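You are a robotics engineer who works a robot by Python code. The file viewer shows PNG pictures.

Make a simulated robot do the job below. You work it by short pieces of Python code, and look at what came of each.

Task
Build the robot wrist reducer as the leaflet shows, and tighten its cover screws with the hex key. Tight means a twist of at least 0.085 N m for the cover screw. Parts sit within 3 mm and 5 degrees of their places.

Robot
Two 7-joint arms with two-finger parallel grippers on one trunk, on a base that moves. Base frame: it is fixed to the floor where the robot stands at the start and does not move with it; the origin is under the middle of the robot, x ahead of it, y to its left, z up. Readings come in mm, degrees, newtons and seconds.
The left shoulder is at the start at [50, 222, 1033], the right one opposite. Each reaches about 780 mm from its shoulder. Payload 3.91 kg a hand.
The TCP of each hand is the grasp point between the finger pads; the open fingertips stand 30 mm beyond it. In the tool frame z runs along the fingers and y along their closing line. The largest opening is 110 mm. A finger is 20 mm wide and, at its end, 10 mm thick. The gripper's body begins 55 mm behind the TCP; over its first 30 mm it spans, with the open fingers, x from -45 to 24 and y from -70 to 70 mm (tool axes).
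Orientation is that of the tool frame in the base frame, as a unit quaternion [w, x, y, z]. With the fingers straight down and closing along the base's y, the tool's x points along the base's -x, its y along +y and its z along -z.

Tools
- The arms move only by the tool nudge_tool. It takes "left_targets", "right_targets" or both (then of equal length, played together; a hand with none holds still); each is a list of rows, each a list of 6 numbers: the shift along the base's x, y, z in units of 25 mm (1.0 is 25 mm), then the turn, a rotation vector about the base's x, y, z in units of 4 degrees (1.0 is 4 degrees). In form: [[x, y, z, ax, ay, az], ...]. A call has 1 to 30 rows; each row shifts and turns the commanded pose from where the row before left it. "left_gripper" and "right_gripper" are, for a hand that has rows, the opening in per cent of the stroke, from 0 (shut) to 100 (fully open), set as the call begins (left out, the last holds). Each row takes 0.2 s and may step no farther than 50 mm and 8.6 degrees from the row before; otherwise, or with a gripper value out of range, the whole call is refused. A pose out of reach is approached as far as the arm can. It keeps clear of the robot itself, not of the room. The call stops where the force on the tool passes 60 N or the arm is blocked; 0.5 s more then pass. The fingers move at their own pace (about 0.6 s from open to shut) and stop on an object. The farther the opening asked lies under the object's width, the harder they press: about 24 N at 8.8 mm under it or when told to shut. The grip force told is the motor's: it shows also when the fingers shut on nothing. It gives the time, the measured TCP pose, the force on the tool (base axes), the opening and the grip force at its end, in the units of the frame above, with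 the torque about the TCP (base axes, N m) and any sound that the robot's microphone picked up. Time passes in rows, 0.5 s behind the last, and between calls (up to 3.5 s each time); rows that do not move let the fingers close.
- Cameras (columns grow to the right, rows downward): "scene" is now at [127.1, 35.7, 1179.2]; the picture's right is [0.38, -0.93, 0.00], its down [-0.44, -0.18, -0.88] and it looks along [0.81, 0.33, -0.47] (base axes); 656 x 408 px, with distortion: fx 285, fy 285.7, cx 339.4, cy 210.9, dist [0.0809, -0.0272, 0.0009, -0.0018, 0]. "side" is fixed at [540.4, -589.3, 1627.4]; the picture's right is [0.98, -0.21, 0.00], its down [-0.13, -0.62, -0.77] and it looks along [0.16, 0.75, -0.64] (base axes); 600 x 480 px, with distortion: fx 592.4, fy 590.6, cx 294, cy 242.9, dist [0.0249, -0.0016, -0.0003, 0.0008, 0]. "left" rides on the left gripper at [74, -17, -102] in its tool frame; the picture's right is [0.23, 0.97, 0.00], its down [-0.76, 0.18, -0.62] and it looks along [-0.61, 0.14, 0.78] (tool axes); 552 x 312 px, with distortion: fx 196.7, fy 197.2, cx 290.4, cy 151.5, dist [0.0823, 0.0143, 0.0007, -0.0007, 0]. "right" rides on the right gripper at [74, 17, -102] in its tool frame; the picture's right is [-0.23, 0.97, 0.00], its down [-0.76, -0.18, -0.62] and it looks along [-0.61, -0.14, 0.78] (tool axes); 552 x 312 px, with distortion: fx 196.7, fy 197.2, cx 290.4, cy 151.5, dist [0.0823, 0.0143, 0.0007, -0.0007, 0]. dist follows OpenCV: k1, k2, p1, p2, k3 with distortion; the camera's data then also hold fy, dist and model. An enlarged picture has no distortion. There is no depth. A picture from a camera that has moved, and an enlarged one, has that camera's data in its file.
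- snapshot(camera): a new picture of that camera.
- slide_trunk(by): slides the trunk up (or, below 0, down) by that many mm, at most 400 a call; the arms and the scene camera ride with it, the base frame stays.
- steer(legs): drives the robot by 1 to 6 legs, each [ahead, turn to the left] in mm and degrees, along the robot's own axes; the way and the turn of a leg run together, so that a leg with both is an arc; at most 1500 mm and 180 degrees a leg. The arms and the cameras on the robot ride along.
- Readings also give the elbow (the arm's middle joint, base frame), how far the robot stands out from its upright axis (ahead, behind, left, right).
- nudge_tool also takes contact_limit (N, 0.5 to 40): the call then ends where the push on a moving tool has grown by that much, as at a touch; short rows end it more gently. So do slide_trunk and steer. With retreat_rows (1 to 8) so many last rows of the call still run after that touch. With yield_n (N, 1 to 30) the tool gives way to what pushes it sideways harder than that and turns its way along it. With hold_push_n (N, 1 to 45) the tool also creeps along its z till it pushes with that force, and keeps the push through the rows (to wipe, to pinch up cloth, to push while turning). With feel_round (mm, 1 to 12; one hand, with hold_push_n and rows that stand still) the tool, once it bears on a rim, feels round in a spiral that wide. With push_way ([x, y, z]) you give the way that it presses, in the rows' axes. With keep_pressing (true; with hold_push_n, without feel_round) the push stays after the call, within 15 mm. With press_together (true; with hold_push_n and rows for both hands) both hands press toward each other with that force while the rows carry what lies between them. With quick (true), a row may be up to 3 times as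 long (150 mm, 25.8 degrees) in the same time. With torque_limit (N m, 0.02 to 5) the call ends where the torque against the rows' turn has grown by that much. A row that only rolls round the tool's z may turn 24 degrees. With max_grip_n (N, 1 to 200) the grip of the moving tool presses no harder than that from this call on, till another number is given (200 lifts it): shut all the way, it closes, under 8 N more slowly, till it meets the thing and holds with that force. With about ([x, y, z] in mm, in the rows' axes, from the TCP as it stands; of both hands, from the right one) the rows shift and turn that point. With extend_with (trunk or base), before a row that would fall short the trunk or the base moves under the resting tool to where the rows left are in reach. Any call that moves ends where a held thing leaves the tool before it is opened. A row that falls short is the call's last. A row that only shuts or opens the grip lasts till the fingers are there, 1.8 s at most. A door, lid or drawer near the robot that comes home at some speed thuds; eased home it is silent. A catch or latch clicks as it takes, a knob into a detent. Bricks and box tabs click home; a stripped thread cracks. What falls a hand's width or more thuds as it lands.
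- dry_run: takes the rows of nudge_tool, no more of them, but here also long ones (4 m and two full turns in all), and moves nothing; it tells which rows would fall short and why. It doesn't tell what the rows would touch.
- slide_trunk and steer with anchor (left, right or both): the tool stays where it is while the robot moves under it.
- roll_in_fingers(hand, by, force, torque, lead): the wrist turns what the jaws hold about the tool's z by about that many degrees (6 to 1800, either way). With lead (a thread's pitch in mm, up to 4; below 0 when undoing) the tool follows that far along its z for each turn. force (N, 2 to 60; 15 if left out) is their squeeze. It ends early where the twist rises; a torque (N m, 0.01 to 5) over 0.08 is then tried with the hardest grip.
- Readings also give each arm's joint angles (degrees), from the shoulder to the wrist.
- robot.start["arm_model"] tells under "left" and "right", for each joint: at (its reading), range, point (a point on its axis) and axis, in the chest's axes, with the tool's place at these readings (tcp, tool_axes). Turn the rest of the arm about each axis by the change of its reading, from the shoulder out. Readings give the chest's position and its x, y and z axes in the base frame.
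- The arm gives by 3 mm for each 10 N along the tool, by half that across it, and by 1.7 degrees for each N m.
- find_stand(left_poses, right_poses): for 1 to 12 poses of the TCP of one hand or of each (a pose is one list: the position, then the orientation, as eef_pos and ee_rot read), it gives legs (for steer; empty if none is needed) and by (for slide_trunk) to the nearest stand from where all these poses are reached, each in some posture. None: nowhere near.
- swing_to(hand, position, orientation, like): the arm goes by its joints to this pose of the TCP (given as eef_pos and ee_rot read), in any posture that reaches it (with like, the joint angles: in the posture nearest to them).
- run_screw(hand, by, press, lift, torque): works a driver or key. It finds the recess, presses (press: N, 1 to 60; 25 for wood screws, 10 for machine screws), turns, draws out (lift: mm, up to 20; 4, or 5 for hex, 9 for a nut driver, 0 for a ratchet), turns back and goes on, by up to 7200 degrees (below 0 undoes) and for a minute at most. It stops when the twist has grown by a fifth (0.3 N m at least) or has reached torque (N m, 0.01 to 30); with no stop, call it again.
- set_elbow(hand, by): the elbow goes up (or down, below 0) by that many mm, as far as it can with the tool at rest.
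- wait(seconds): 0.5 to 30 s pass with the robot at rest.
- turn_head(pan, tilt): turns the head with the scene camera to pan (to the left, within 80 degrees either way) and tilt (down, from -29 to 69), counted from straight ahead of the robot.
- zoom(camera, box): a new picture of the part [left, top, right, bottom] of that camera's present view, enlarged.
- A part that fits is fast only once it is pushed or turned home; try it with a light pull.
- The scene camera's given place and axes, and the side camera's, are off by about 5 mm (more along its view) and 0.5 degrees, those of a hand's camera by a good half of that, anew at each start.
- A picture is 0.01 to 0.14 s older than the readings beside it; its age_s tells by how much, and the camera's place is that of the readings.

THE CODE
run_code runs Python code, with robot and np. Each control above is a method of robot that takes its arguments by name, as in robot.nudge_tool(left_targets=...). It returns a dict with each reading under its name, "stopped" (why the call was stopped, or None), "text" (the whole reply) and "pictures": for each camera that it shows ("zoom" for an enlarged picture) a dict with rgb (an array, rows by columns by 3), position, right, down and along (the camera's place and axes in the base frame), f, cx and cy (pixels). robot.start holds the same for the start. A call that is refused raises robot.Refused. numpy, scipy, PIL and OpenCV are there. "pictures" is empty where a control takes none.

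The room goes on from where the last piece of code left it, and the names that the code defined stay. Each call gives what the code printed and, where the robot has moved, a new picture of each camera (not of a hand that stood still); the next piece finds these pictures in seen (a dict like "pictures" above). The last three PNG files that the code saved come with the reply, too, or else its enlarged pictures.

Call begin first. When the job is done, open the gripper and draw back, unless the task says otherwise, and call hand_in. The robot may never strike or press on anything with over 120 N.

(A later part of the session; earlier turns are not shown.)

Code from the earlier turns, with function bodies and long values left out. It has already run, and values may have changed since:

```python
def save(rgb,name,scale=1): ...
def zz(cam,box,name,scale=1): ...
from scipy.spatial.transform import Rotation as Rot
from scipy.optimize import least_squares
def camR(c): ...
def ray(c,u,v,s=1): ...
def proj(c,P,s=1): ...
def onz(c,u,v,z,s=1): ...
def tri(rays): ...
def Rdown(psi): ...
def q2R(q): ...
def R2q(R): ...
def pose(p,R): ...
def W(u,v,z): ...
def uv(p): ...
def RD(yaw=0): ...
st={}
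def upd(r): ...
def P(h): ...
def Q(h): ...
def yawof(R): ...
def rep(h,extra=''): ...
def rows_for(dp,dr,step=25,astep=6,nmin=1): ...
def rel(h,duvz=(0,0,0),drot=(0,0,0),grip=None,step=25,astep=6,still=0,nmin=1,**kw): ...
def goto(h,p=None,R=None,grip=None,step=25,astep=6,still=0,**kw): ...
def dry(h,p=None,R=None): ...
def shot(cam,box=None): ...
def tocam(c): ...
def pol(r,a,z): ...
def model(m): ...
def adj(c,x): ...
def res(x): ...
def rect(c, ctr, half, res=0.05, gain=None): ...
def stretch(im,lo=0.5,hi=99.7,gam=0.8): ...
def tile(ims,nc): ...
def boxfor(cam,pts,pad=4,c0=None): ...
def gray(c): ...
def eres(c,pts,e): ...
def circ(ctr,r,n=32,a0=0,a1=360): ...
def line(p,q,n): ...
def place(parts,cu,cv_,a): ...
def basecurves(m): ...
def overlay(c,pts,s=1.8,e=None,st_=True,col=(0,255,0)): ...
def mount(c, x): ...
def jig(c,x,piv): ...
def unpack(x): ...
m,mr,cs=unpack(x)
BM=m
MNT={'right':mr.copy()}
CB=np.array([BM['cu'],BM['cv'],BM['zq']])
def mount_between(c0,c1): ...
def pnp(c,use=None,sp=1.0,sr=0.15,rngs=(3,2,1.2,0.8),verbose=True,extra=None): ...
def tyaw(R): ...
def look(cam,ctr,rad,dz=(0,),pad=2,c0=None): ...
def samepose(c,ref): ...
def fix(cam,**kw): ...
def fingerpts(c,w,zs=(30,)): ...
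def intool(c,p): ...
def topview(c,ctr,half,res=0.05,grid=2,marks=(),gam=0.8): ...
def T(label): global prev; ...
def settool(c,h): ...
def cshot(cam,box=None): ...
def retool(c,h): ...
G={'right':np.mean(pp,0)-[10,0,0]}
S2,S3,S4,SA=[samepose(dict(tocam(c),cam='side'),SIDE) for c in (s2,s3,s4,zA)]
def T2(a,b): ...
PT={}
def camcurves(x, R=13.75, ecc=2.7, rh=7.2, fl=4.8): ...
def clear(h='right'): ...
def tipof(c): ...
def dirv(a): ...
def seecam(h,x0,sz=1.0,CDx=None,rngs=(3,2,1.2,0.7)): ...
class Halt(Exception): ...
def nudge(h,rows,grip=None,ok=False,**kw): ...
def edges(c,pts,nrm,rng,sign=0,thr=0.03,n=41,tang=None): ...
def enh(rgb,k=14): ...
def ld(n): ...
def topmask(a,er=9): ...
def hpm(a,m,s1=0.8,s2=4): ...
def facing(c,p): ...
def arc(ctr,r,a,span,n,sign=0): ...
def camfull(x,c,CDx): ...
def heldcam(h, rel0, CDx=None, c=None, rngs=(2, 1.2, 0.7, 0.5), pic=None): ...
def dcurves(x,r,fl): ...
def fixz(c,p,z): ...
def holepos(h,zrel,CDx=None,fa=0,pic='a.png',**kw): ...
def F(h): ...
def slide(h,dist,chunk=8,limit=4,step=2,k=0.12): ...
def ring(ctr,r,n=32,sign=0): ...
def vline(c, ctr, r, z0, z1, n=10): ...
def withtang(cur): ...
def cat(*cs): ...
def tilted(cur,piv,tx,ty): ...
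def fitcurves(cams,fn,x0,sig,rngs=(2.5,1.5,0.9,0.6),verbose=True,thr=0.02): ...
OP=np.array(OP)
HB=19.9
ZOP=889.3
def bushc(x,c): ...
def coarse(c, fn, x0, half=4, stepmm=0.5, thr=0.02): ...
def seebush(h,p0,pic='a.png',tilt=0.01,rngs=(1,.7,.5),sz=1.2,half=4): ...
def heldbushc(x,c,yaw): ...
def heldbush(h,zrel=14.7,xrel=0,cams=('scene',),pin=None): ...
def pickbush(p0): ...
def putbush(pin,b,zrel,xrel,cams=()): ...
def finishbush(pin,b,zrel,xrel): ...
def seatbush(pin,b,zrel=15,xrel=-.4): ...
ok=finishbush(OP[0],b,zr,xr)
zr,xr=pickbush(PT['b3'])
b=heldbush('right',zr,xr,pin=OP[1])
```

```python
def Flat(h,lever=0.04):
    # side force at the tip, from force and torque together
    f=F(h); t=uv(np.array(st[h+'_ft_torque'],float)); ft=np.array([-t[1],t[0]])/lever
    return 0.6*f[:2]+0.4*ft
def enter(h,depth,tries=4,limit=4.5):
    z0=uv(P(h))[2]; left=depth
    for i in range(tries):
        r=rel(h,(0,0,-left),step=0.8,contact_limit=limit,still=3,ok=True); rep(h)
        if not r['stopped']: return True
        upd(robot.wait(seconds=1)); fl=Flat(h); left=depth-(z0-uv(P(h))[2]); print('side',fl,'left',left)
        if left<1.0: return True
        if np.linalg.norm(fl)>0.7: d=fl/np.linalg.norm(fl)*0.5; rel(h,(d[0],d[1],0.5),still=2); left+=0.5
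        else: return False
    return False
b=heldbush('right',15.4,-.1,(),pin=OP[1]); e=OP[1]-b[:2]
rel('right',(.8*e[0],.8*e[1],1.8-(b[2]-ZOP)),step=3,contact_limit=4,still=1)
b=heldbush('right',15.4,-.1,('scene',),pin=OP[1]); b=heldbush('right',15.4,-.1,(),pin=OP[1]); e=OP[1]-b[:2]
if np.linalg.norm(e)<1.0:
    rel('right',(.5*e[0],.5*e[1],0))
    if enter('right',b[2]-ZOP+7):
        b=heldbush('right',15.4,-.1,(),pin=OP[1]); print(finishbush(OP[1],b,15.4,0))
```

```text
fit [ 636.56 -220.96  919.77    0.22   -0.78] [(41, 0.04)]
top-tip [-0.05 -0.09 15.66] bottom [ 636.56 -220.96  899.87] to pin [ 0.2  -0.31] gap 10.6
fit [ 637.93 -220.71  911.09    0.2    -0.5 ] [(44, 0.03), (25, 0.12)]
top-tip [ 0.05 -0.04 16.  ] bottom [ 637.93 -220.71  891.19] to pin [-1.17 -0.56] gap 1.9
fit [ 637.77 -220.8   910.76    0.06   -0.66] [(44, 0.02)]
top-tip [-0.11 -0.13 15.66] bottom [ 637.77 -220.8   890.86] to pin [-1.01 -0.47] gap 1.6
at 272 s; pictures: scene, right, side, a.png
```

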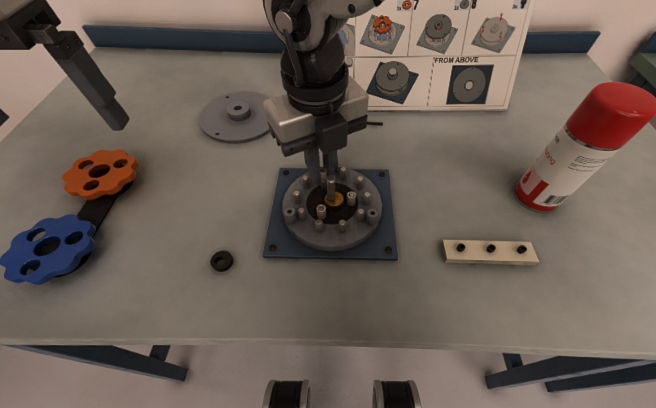

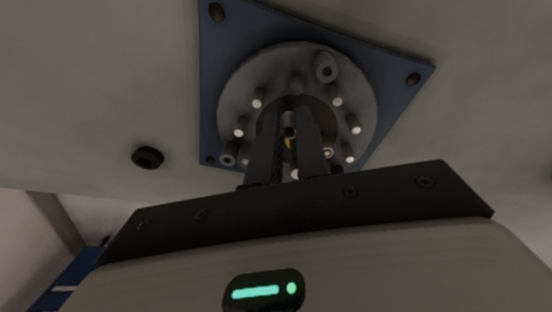

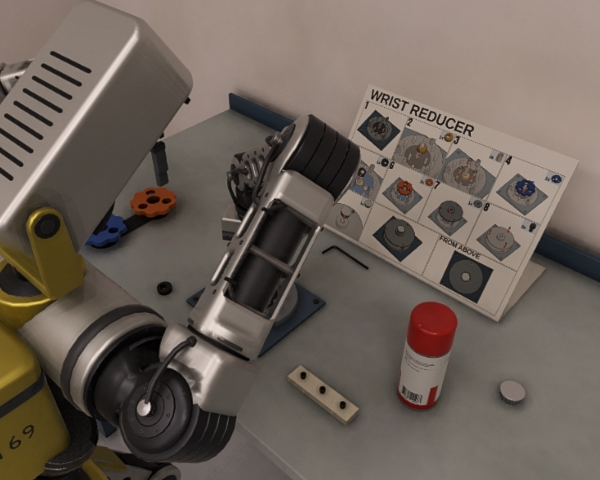

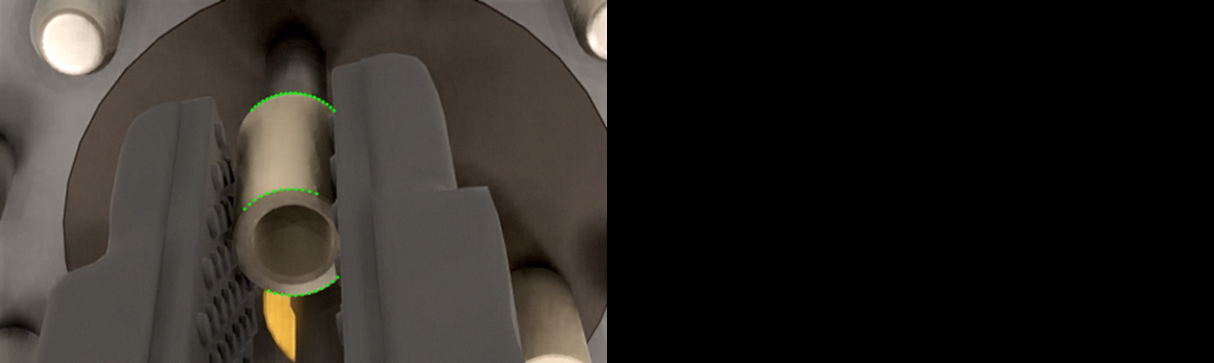

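```python
for i in range(4):
    rel('right',(.75*e[0],.75*e[1],0),still=1)
    b=heldbush('right',15.7,0,(),pin=OP[1]); e=OP[1]-b[:2]
    if np.linalg.norm(e)<0.6: break
if np.linalg.norm(e)<1.0:
    if enter('right',b[2]-ZOP+7):
        b=heldbush('right',15.7,0,(),pin=OP[1]); print(finishbush(OP[1],b,15.7,0))
```

```text
fit [ 636.52 -220.78  910.6     0.22   -0.6 ] [(44, 0.03)]
top-tip [-0.03 -0.07 15.79] bottom [ 636.52 -220.78  890.7 ] to pin [ 0.24 -0.49] gap 1.4
R uvz [ 635.86 -221.96  920.3 ] yaw -151.4 tilt [0.25 0.33] F [ 0.11 -1.56  0.  ] T [-0.02 -0.01  0.  ] w 11.9 g 24.2 stop None 
fit [ 636.51 -221.19  902.58    0.15   -0.8 ] [(44, 0.02)]
top-tip [ 0.04 -0.11 15.92] bottom [ 636.51 -221.19  882.68] to pin [ 0.25 -0.08] gap -6.6
R uvz [ 635.51 -222.45  912.8 ] yaw -151.5 tilt [0.14 0.34] F [-0.01 -0.36  0.  ] T [-0.01 -0.01 -0.01] w 11.9 g 23.8 stop None 
R uvz [ 637.06 -220.98  907.5 ] yaw -151.4 tilt [0.36 0.21] F [ 2.04 -1.96  0.4 ] T [-0.04  0.01 -0.01] w 11.9 g 24.2 stop None 
STOPPED stopped in row 7 (right hand): the force on the tool changed by as much as was asked; the commanded pose now lies on the row's line, as far along as the tool got
R uvz [ 635.19 -221.36  905.4 ] yaw -151.4 tilt [0.24 0.1 ] F [ 0.91 -0.28  0.4 ] T [-0.03  0.01 -0.02] w 11.9 g 24.0 stop stopped in row 7 (right hand): the force on the tool changed by as much as was asked; the commanded pose now lies on the row's line, as far along as the tool got 
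bottom z 867.6180520907983
R uvz [ 635.25 -221.28  976.9 ] yaw -151.4 tilt [0.13 0.22] F [ 0.12  0.16 -0.3 ] T [-0.01 -0.    0.04] w 17.8 g 0.1 stop None 
pnp right [ 0.45 -0.5  -0.01  0.    0.01 -0.11] n 310 med 0.19 ('tcp', array([ 635.59, -220.58,  976.84]), 'yaw -151.45')
True
at 284 s; pictures: scene, right, side, a.png, b.png
```

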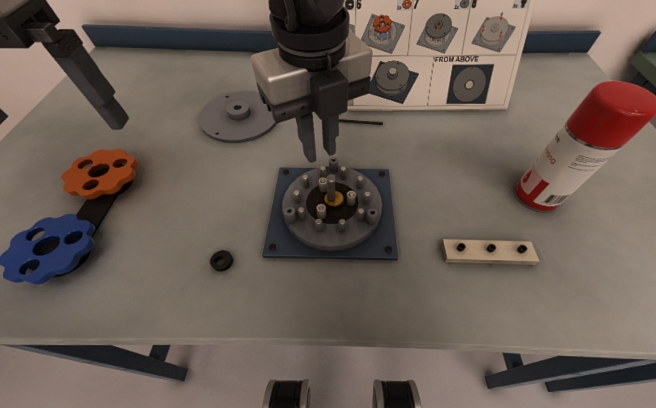

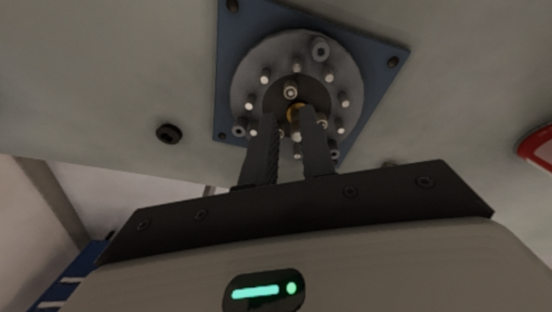

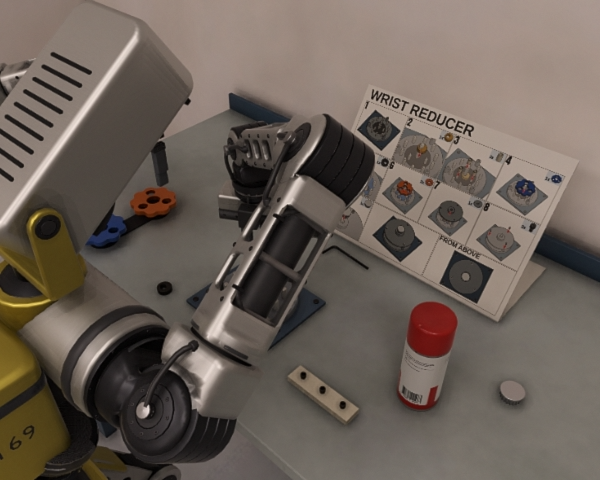

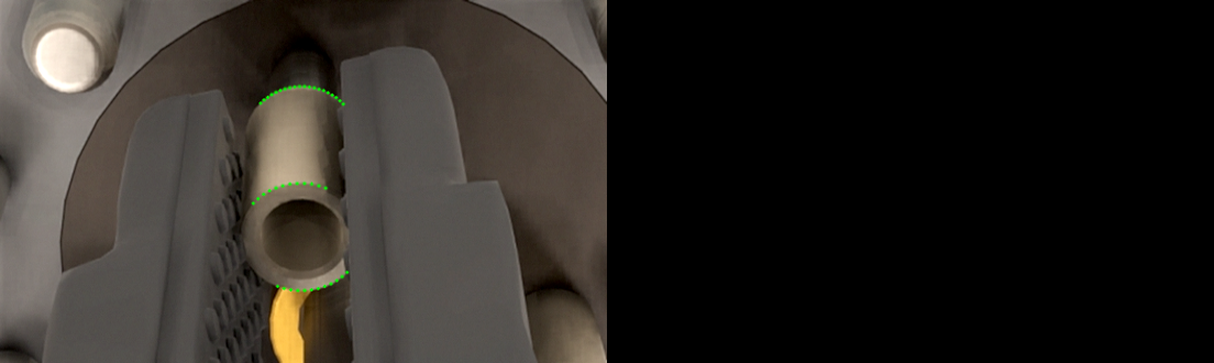

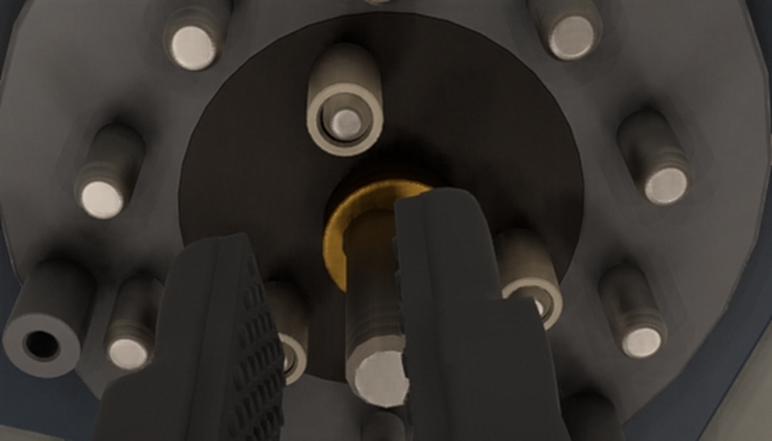

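```python
goto('right',(640,-300,1060),RD(-90)); goto('right',(580,-450,1090),RD(-30)); rep('right',clear())
lv=[]
for p,yaw in [((600,-150,1030),0),((610,-235,1000),0),((630,-235,1000),40),((615,-215,990),80),((610,-240,1010),-40),((600,-260,1000),-70),((620,-235,1050),0),((610,-235,980),20)]:
    goto('left',p,RD(yaw),still=1); rep('left',st['left_joint angles'])
    lv.append(look('left',CB,80,(0,-30)))
save(tile([overlay(v,basecurves(BM)[0],1.0) for v in lv],3),'a.png',0.8)
```

```text
R uvz [ 578.96 -448.53 1089.5 ] yaw -30.0 tilt [0.06 0.1 ] F [-0.01 -0.36  0.2 ] T [-0.01 -0.    0.03] w 17.8 g 0.1 stop None axis-to-can [289, 251] elbow [ 430. -699. 1244.] j [131.6, 51.3, -105.4, 115.8, -59.6, 95.1, -87.6] chest z 1113
L uvz [ 600.52 -147.43 1030.3 ] yaw 0.2 tilt [ 0.11 -0.03] F [ 0.36  0.85 -0.3 ] T [-0.03 -0.   -0.02] w 110.2 g 0.1 stop None [108.6, 35.5, -89.8, 111.6, -71.8, 94.6, -103.1]
L uvz [ 608.04 -236.69  999.9 ] yaw -0.4 tilt [-0.07  0.14] F [-0.49  0.35 -0.2 ] T [-0.02  0.03  0.03] w 110.2 g 0.1 stop None [104.6, 18.8, -91.3, 101.9, -75.7, 90.7, -97.3]
L uvz [ 633.24 -234.36 1000.3 ] yaw 40.2 tilt [-0.    0.11] F [ 0.08 -0.06  0.9 ] T [0.01 0.03 0.02] w 110.2 g 0.2 stop None [106.7, 17.9, -94.9, 96.7, -74.2, 88.6, -61.8]
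L uvz [ 612.57 -216.68  989.2 ] yaw 80.1 tilt [-0.06 -0.15] F [ 0.1  -1.06 -0.3 ] T [-0.03 -0.    0.02] w 110.2 g 0.0 stop None [109.4, 22.1, -99.1, 104.4, -72.9, 84.0, -19.9]
L uvz [ 610.78 -238.54 1010.9 ] yaw -40.5 tilt [ 0.11 -0.23] F [ 0.77  0.56 -0.7 ] T [-0.01 -0.03 -0.01] w 110.2 g 0.1 stop None [102.6, 18.5, -87.7, 101.2, -77.0, 93.5, -137.0]
L uvz [ 599.97 -260.94  999.9 ] yaw -69.9 tilt [-0.14  0.18] F [-0.52  0.13  0.  ] T [0.01 0.   0.05] w 110.2 g 0.1 stop None [101.1, 14.4, -87.5, 100.4, -78.4, 93.4, -163.2]
L uvz [ 619.12 -234.81 1049.6 ] yaw 0.3 tilt [-0.22  0.07] F [1.27 0.57 0.2 ] T [-0.03 -0.04 -0.04] w 110.2 g 0.1 stop None [109.8, 18.2, -89.1, 96.3, -70.3, 94.8, -100.6]
L uvz [ 609.86 -233.82  981.1 ] yaw 19.8 tilt [0.26 0.2 ] F [-0.35  0.37 -1.6 ] T [0.02 0.01 0.02] w 110.2 g 0.0 stop None [105.0, 19.2, -95.2, 103.4, -76.6, 86.7, -77.0]
at 306 s; pictures: scene, right, left, side, a.png
```

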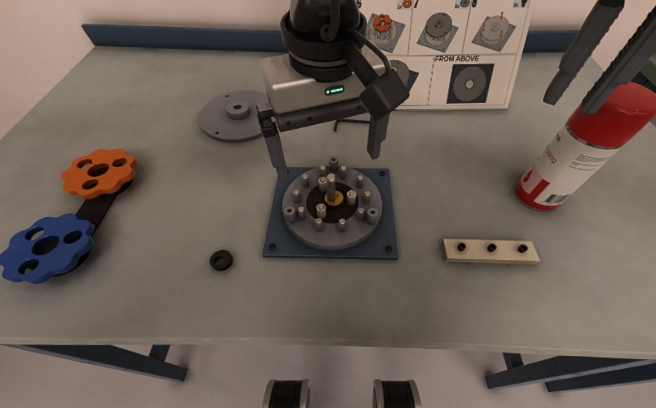

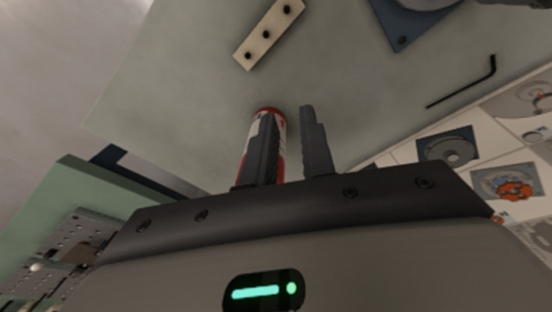

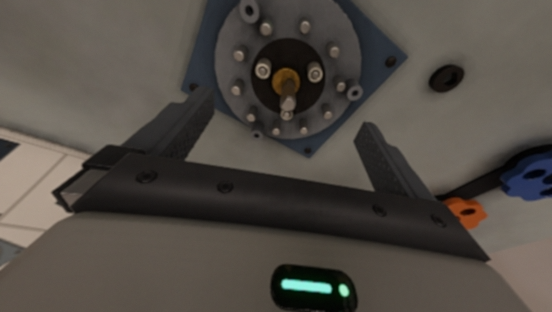

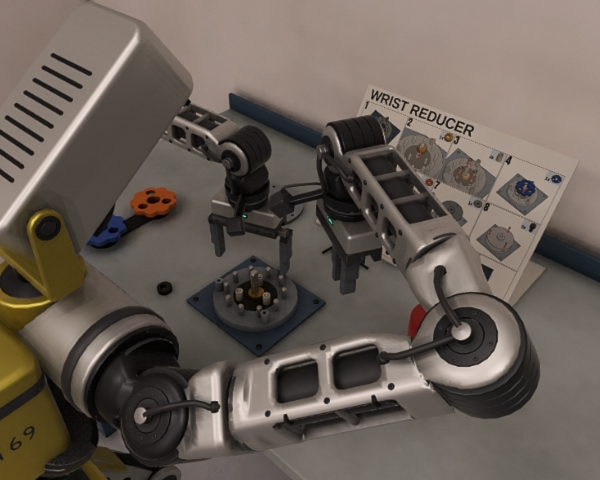

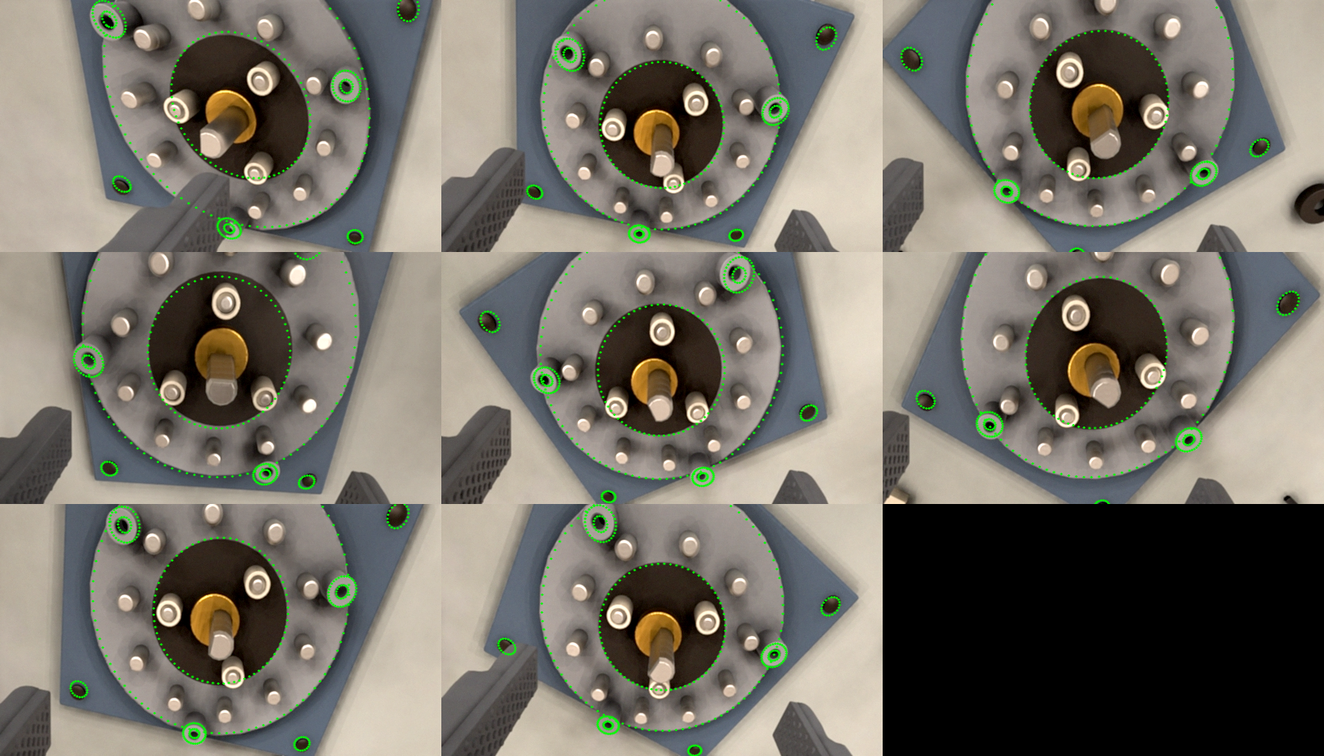

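```python
for v in lv: gray(v)
x=np.zeros(6+6*len(lv)); pts,nr,sg,lab=basecurves(BM)
def unp(x): return [jig(mount(v,x[:6]),x[6+6*i:12+6*i],v['tp']) for i,v in enumerate(lv)]
for rng in (4,3.0,2.0,1.2,0.8):
    E=[edges(c,pts,nr,rng,sg) for c in unp(x)]
    def f(x):
        e=np.concatenate([eres(c,pts,ee) for c,ee in zip(unp(x),E)])/0.25
        s=rng/0.8; e=np.sign(e)*np.sqrt(np.log1p((e/s)**2))*s*0.5
        return np.r_[e,x[:3]/3,x[3:6]/.3,x[6:]/np.tile([.7,.7,.7,.12,.12,.12],len(lv))]
    x=least_squares(f,x,max_nfev=12).x
print(x.reshape(-1,6)); MNT['left']=x[:6].copy()
print([np.median(np.abs(eres(c,pts,e))).round(2) for c,e in zip(unp(x),E)])
goto('left',(611,-235,978),RD(25),grip=20,still=3); rep('left')
fl_=fix('left'); fs=fix('scene',sp=1.5,sr=.2); fd=fix('side',sp=.2,sr=.02)
tip=fl_['tp']+fl_['tR'].apply([0,0,34]); w=st['left_grip_width']
Fp=np.array([fl_['tp']+fl_['tR'].apply([a*10,b*(w/2+1.05),34]) for a in(1,-1) for b in(1,-1)])
cc=[samepose(look(n,tip,26,(0,25)),f) for n,f in(('left',fl_),('scene',fs),('side',fd))]
for c,n in zip(cc,'abc'): save(overlay(c,Fp,1.6),n+'.png')
```

```text
[[ 1.02  0.32  1.72  0.17 -0.26  0.31]
 [-0.76  0.22 -0.27 -0.08  0.11  0.06]
 [ 0.66  0.52  0.07  0.07 -0.01 -0.01]
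 [ 0.31 -0.23 -0.   -0.02 -0.07 -0.07]
 [ 1.12  1.44 -0.09  0.1  -0.04  0.02]
 [ 0.47  1.23  1.15  0.02 -0.01  0.01]
 [-0.95  0.75 -0.01 -0.01  0.02 -0.01]
 [-0.51  0.1  -0.68  0.02  0.1  -0.12]
 [ 0.47  0.01 -0.23  0.08 -0.    0.06]]
[np.float64(0.18), np.float64(0.15), np.float64(0.14), np.float64(0.14), np.float64(0.15), np.float64(0.14), np.float64(0.15), np.float64(0.16)]
L uvz [ 610.45 -234.37  977.3 ] yaw 24.8 tilt [-0.02 -0.23] F [ 0.6  -0.19  0.2 ] T [ 0.01 -0.02  0.  ] w 22.3 g 0.1 stop None 
pnp left [-0.56  1.48  0.54  0.08 -0.04  0.07] n 264 med 0.17 ('tcp', array([ 611.12, -234.97,  979.43]), 'yaw 24.79')
pnp scene [-0.07 -0.07  0.59 -0.01 -0.02 -0.03] n 365 med 0.12 
pnp side [-0.    0.04  0.01  0.01 -0.    0.  ] n 298 med 0.13
at 307 s; pictures: scene, left, side, a.png, b.png, c.png
```

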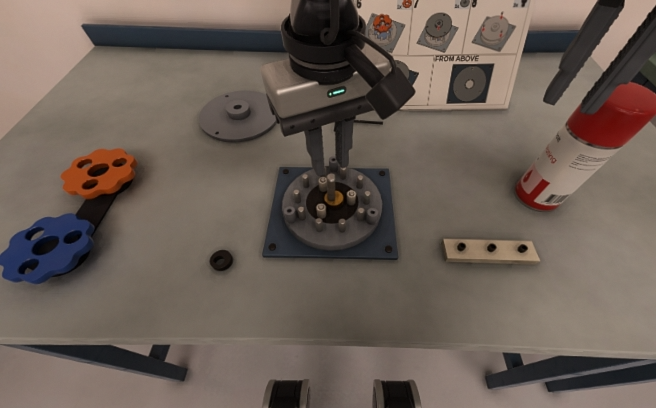

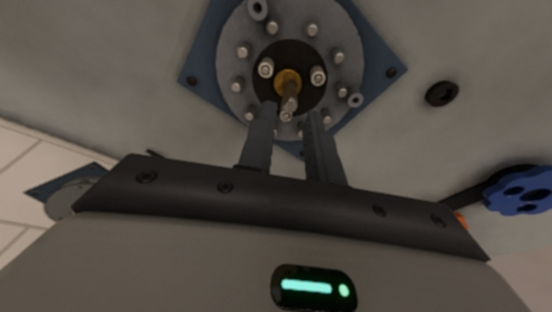

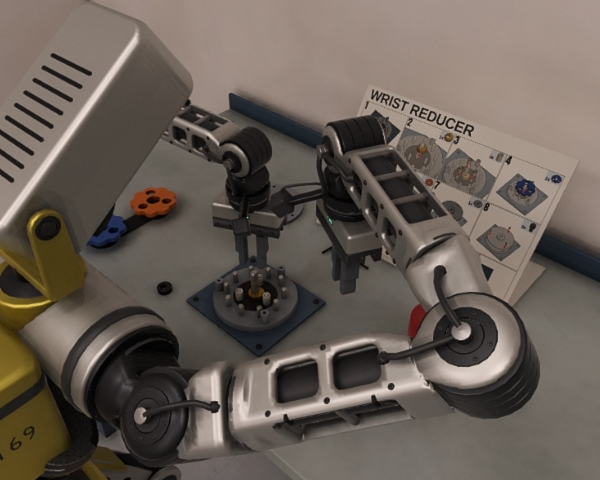

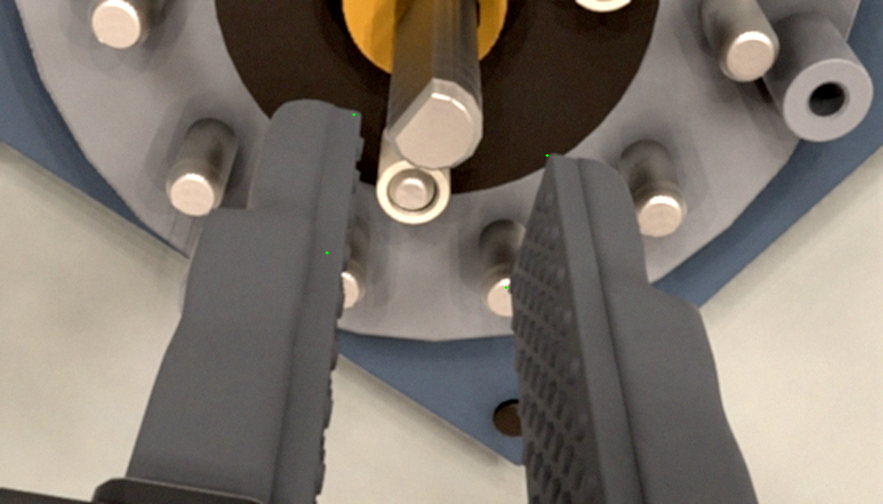

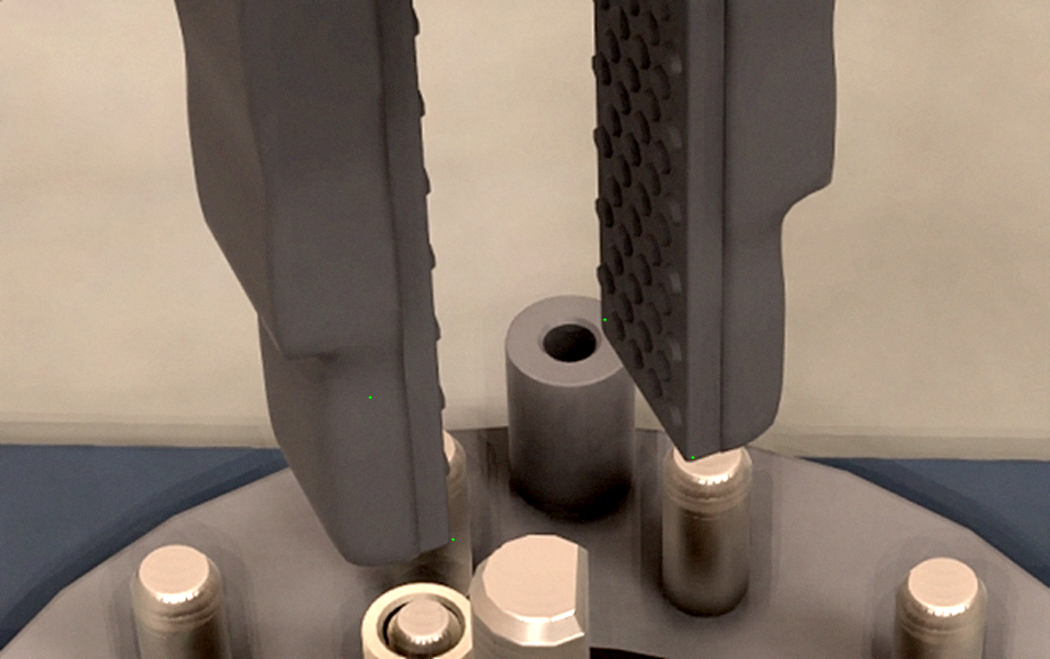

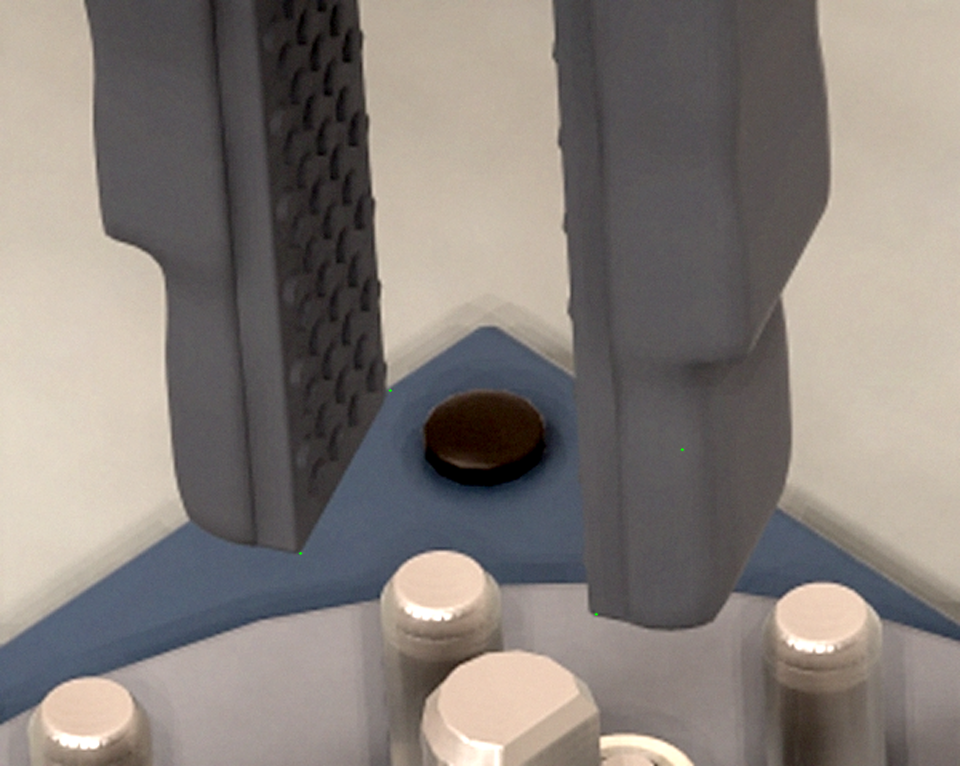

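```python
pp=[]
for rs in ([(0,360,112),(1,689,460),(2,591,617)],[(0,554,153),(1,448,542),(2,297,554)]):
    p,e=tri([ray(cc[i],a,b,1.6) for i,a,b in rs]); pp.append(intool(fl_,p)); print(pp[-1],e)
G['left']=np.mean(pp,0)-[10,0,0]; print(G)
goto('left',(610,-100,1020),RD(0),grip=100)
upd(robot.turn_head(pan=25,tilt=55))
goto('left',(640,120,1030),RD(0),still=1); rep('left',st['left_joint angles'])
fs=fix('scene',sp=1.5,sr=.2)
DB=samepose(look('scene',[525,125,878],58,(-10,0)),fs); DO=samepose(look('scene',[656,125,878],58,(-10,0)),fs)
save(DB['rgb'],'a.png',1.6); save(DO['rgb'],'b.png',1.6)
```

```text
[ 10.27 -11.71  34.14] [0.25, 0.16, 0.18]
[10.26 12.72 34.01] [0.34, 0.09, 0.34]
{'right': array([ 0.44, -0.2 , 33.96]), 'left': array([ 0.27,  0.5 , 34.07])}
L uvz [ 638.94  120.25 1031.8 ] yaw 0.2 tilt [-0.29 -0.15] F [-0.38  0.15  0.2 ] T [-0.03  0.05  0.  ] w 109.8 g 0.1 stop None [108.9, 70.7, -92.8, 99.9, -80.9, 103.8, -149.7]
pnp scene [-0.    0.79  0.41 -0.03 -0.02  0.  ] n 351 med 0.12
at 312 s; pictures: scene, left, side, a.png, b.png
```

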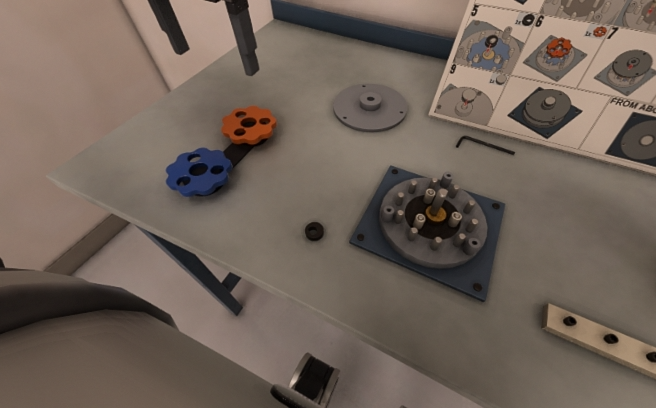

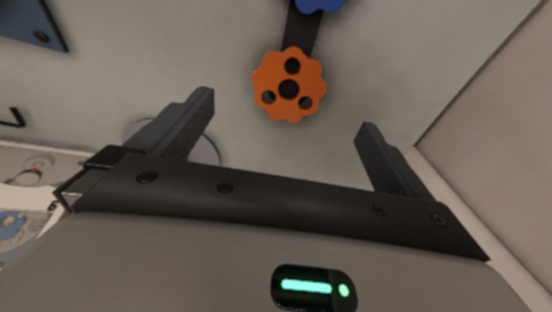

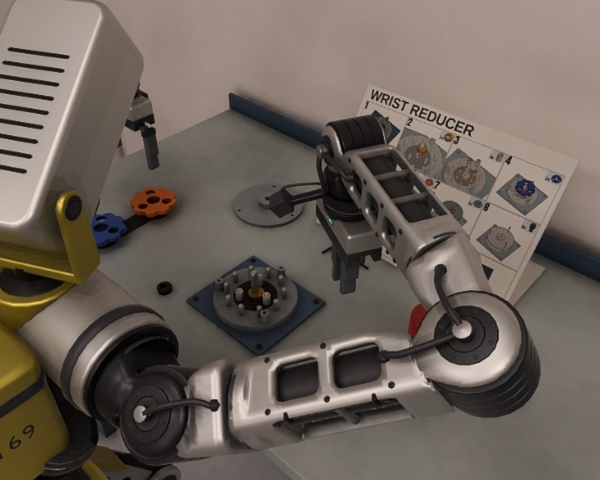

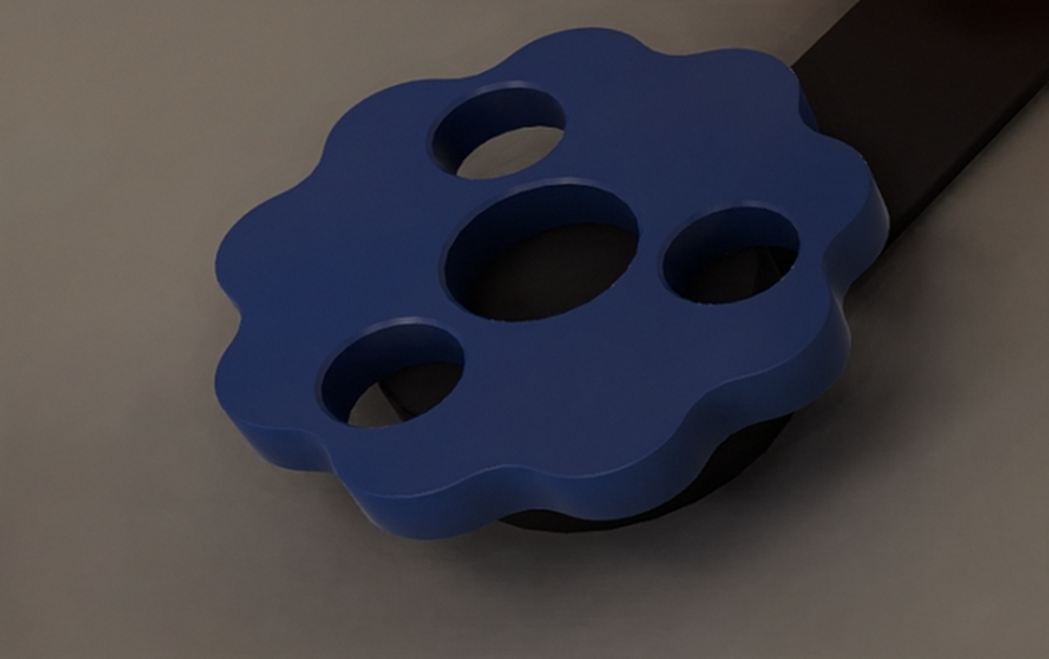

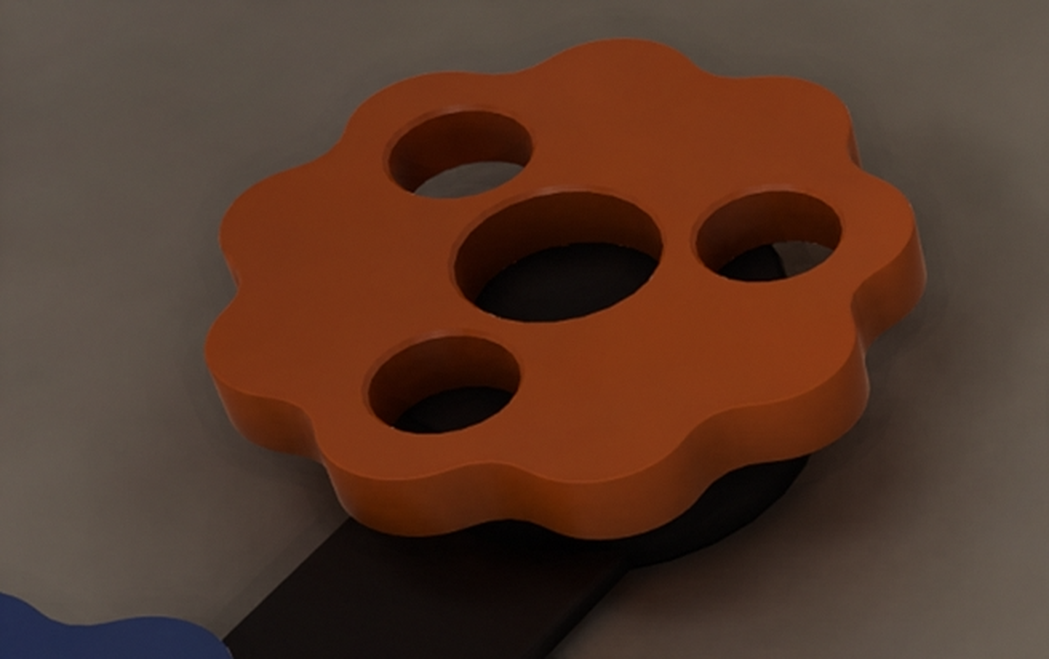

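```python
pb,e=T2((DB,540,249),(S2,301,321)); print(pb,e)
po,e=T2((DO,557,254),(S2,621,152)); print(po,e)
def cyc(R,e,off,n=180):
    # valley at angle 0
    t=(np.arange(n)+.5)*2*np.pi/n
    p=R*np.exp(1j*t)-e*np.exp(10j*t); d=1j*R*np.exp(1j*t)-10j*e*np.exp(10j*t); N=-1j*d/np.abs(d); p=p-off*N
    return np.c_[p.real,p.imag,0*t],np.c_[N.real,N.imag,0*t]
def disccurves(x,ph,R=52.2,e=2.9,off=5.3,Ro=29.2,ro=10.3,rc=14.9,holes=True):
    # x: centre, top z, direction of a hole ; ph: angle of a valley from that hole
    p,N=cyc(R,e,off,144); Rz=Rot.from_euler('z',ph,degrees=True).as_matrix()
    parts=[((p@Rz.T+[0,0,x[2]],N@Rz.T),0,'o')]
    if holes:
        parts+=[(circ([0,0,x[2]],rc,32),0,'c')]+[(circ(q,ro,24),0,'h') for q in pol(Ro,[0,120,240],x[2])]
    return place(parts,x[0],x[1],x[3])
def ang(p,c): return np.degrees(np.arctan2(p[1]-c[1],p[0]-c[0]))
ab=ang(onz(DB,730,251,pb[2],1.6),pb); ao=ang(onz(DO,768,235,po[2],1.6),po); print(ab,ao)
xb=fitcurves([DB,S2],lambda x:disccurves(x[:4],x[4],52.2,*x[5:7],holes=False),[*pb,ab,0,2.9,5.3],[2,2,2,.01,3,.5,.5],rngs=(2,1.2,.7,.5))
xo=fitcurves([DO,S2],lambda x:disccurves(x[:4],x[4],52.2,*x[5:7],holes=False),[*po,ao,20,2.9,5.3],[2,2,2,.01,3,.5,.5],rngs=(2,1.2,.7,.5))
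ims=[topview(c,x[:3],54,0.18,grid=0,marks=disccurves(x[:4],x[4],52.2,*x[5:7])[0]) for c,x in((DB,xb),(DO,xo))]
save(tile(ims,2),'a.png')
def ringpins(x,c): return cat(*[vline(c,CB+x[0]*dirv(x[1]+18+36*k),x[2],874,884,5) for k in range(10)])
RP=fitcurves(cs,ringpins,[52.2,-1.25,4.9],[1,1,.5],rngs=(1,.7,.5))
```

```text
[534.41 130.09 876.32] [0.04, 0.04]
[664.27 125.73 877.65] [0.04, 0.04]
-65.61004211692207 -56.844320464047726
fit [533.06 127.62 878.83 -65.61  -0.7    2.94   5.72] [(144, 0.08), (144, 0.12)]
fit [663.53 124.81 878.66 -56.84  20.61   2.94   5.74] [(144, 0.07), (144, 0.13)]
fit [52.25 -1.27  5.02] [(90, 0.12), (87, 0.13), (95, 0.21), (56, 0.1), (90, 0.1), (63, 0.2), (69, 0.11), (69, 0.09), (82, 0.25), (69, 0.1), (95, 0.1)]
at 312 s; pictures: a.png
```

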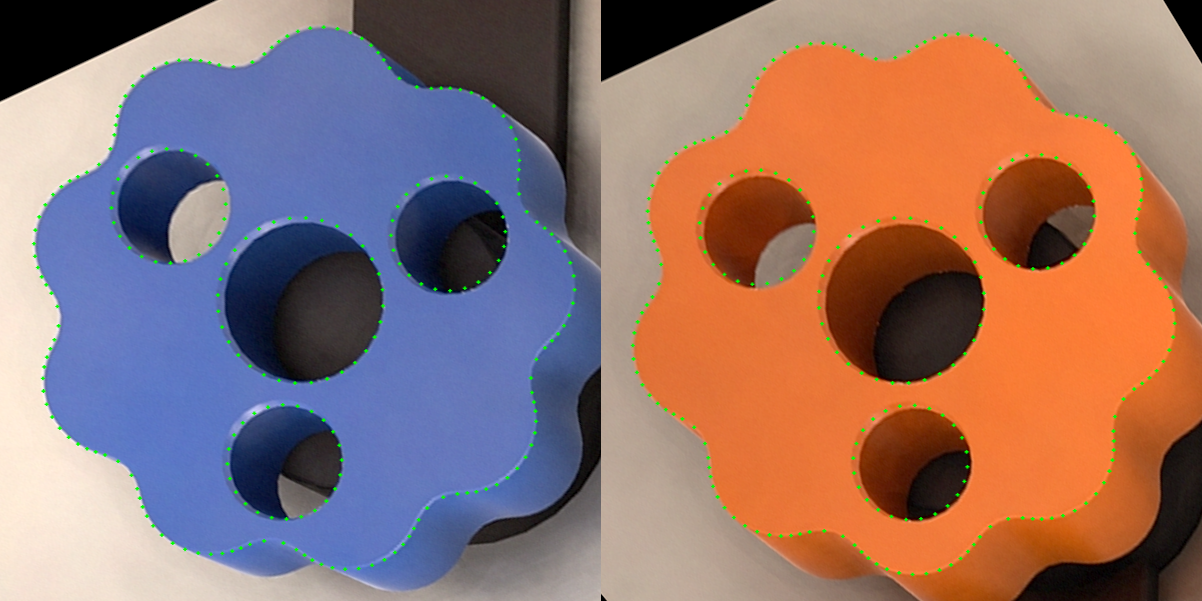

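```python
A0=-1.25
for name,ph,ed in(('blue',0,-90),('orange',20,90)):
    ctr=2.94*dirv(ed)
    pts=disccurves([ctr[0],ctr[1],0,-90],ph,52.2,2.94,5.5,holes=False)[0]
    p,N=cyc(52.2,2.94,5.5,2000); pts=Rot.from_euler('z',-90+ph,degrees=True).apply(p)+ctr
    for g in(0,36,72,108,144):
        a=pts@dirv(g); l=pts@dirv(g+90); out=[]
        for s in(1,-1):
            k=(np.abs(l)<=10)&(s*a>0); i=np.argmax(s*a[k]); face=(s*a[k])[i]
            oth=k&(np.sign(l)!=np.sign(l[k][i]))&(np.abs(l)>9.5); gap2=face-(s*a[oth]).max()
            po_=pol(67.4,[0,120,240],0); pa=s*(po_@dirv(g)); pl=po_@dirv(g+90)
            dd=np.hypot(np.maximum(np.maximum(pa-(face+10),face-pa),0),np.maximum(np.abs(pl)-10,0)).min()-7.4
            out.append('face %.1f at l=%.1f (other edge %.1f) post %.1f'%(face,l[k][i],gap2,dd))
        print(name,g,'centre a,l %.1f %.1f'%(ctr@dirv(g),ctr@dirv(g+90)),'|',' | '.join(out))
```

```text
blue 0 centre a,l 0.0 -2.9 | face 49.1 at l=3.3 (other edge 5.8) post 0.9 | face 49.1 at l=3.3 (other edge 5.8) post 43.4
blue 36 centre a,l -1.7 -2.4 | face 46.8 at l=6.4 (other edge 4.8) post 22.2 | face 51.2 at l=1.4 (other edge 5.2) post 10.0
blue 72 centre a,l -2.8 -0.9 | face 45.1 at l=9.9 (other edge 1.7) post 32.7 | face 52.4 at l=0.3 (other edge 4.4) post -2.1
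blue 108 centre a,l -2.8 0.9 | face 45.1 at l=-9.9 (other edge 1.7) post 4.2 | face 52.4 at l=-0.3 (other edge 4.4) post 33.3
blue 144 centre a,l -1.7 2.4 | face 46.8 at l=-6.4 (other edge 4.8) post 10.6 | face 51.2 at l=-1.4 (other edge 5.2) post 22.2
orange 0 centre a,l 0.0 2.9 | face 49.1 at l=-3.3 (other edge 5.8) post 0.9 | face 49.1 at l=-3.3 (other edge 5.7) post 43.4
orange 36 centre a,l 1.7 2.4 | face 51.2 at l=-1.4 (other edge 5.2) post 22.2 | face 46.8 at l=-6.4 (other edge 4.8) post 10.6
orange 72 centre a,l 2.8 0.9 | face 52.4 at l=-0.3 (other edge 4.3) post 33.3 | face 45.1 at l=-10.0 (other edge 1.6) post 4.2
orange 108 centre a,l 2.8 -0.9 | face 52.4 at l=0.4 (other edge 4.4) post -2.1 | face 45.1 at l=9.9 (other edge 1.7) post 32.7
orange 144 centre a,l 1.7 -2.4 | face 51.2 at l=1.4 (other edge 5.2) post 10.0 | face 46.8 at l=6.3 (other edge 4.8) post 22.2
at 312 s; pictures: none, as the robot has not moved
```

```python
DP=(52.2,2.94,5.72)
def discfit(cams,x0,ph,sig=(3,3,1,3,.01,.01),rngs=(3,2,1.2,.7,.5),holes=False,verbose=True):
    fn=lambda x:tilted(disccurves(x[:4],ph,*DP,holes=holes),x[:3],x[4],x[5])
    x=fitcurves(cams,fn,x0,sig,rngs=rngs,verbose=verbose); return x,fn(x)[0]
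def seedisc(x0,ph,xoff,yoff,pic='a.png',**kw):
    c=look('left',x0[:3],56); x,pts=discfit([c],np.r_[x0[:4],0,0],ph,**kw); save(overlay(c,pts),pic)
    yaw=tyaw(c['tR']); want=x[:3]+xoff*dirv(yaw)-yoff*dirv(yaw+90)
    d=want-tipof(c); print('to go',d,'hole-yaw %.2f'%(x[3]-yaw)); return c,x,d,x[3]-yaw
XB=np.array([533.06,127.62,878.8,-66.3]); XO=np.array([663.53,124.81,878.7,-56.2])
goto('left',(560,125,1000),RD(77.7)); goto('left',(533,130,940),RD(77.7),still=1); rep('left',st['left_joint angles'])
c,x,d,da=seedisc(XB,0,2.4,0.5)
```

```text
L uvz [534.12 128.95 940.3 ] yaw 77.7 tilt [-0.04  0.11] F [0.06 0.08 0.4 ] T [ 0.01 -0.01 -0.01] w 109.8 g 0.1 stop None [98.3, 92.7, -94.4, 125.4, -88.1, 93.5, -69.5]
fit [533.44 125.53 879.37 -66.45   0.     0.  ] [(144, 0.2)]
to go [ -0.72  -2.09 -28.29] hole-yaw -144.07
at 316 s; pictures: scene, left, side, a.png
```

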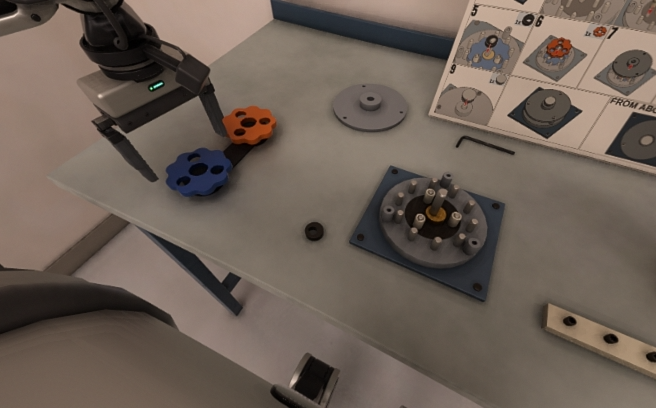

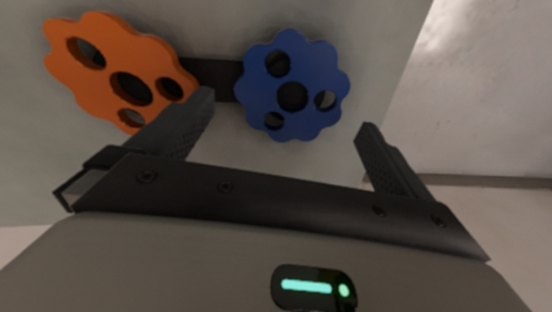

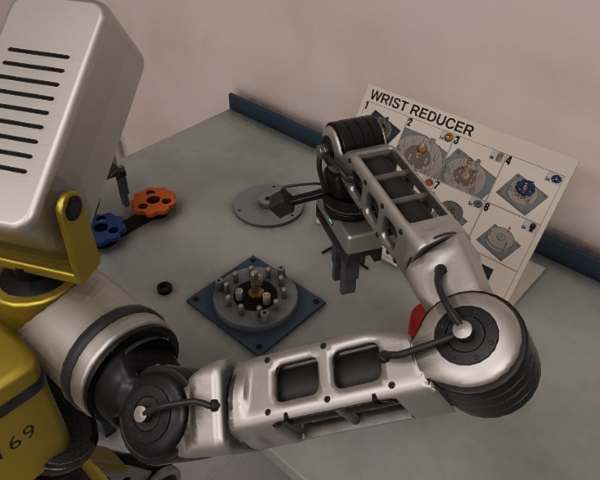

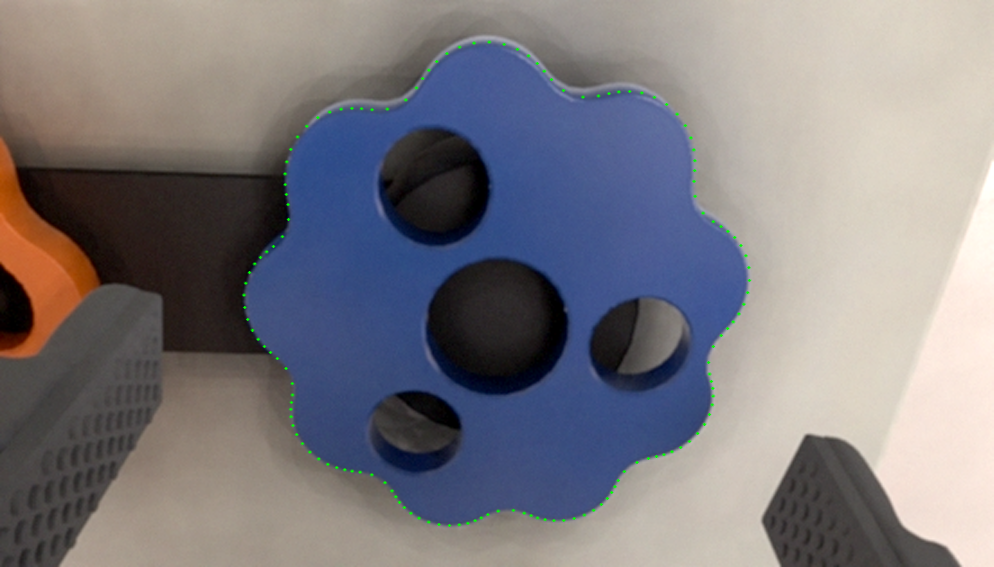

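```python
HD=9.9
def discsil(x,c,ph,off=5.6):
    cur=disccurves(x[:4],ph,52.2,2.94,off,holes=False); p=cur[0].copy()
    fac=((c['position']-p)*cur[1]).sum(1)>0
    key=('fac',ph)
    if key not in c: c[key]=fac
    p[c[key],2]-=HD
    return tilted((p,)+cur[1:],x[:3],x[4],x[5])
def discfit(cams,x0,ph,sig=(3,3,1,3,.01,.01),rngs=(3,2,1.2,.7,.5),verbose=True):
    for c in cams: c.pop(('fac',ph),None)
    fn=lambda x,c:discsil(x,c,ph)
    x=fitcurves(cams,fn,x0,sig,rngs=rngs,verbose=verbose); return x,fn(x,cams[0])[0]
c,x,d,da=seedisc(XB,0,2.4,0.5)
rel('left',(d[0],d[1],d[2]+4),(0,0,da+144),step=8,contact_limit=4,still=1)
for i in range(3):
    c,x,d,da=seedisc(XB,0,2.4,0.5)
    if i>0 and abs(d@dirv(77.7))<0.35 and abs(da+144)<0.3 and abs(d[2]-9)<0.6: break
    rel('left',(.8*d[0],.8*d[1],d[2]-9),(0,0,.8*(da+144)),step=4,contact_limit=4,still=1); rep('left')
c,x,d,da=seedisc(XB,0,2.4,0.5)
```

```text
fit [533.47 126.24 878.35 -66.42   0.     0.  ] [(143, 0.1)]
to go [ -0.69  -1.38 -29.31] hole-yaw -144.04
fit [533.11 126.21 878.48 -66.24   0.    -0.  ] [(144, 0.1)]
to go [ 0.19 -0.64 -3.08] hole-yaw -143.92
L uvz [534.35 127.56 901.8 ] yaw 77.7 tilt [-0.11 -0.04] F [0.35 0.49 0.  ] T [ 0.02 -0.03 -0.03] w 109.8 g 0.0 stop None 
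fit [532.41 124.33 877.82 -66.34   0.     0.  ] [(143, 0.11)]
to go [ 0.38 -0.42  9.26] hole-yaw -144.04
fit [532.4  124.31 877.83 -66.32   0.     0.  ] [(143, 0.11)]
to go [ 0.37 -0.44  9.27] hole-yaw -144.02
at 319 s; pictures: scene, left, side, a.png
```

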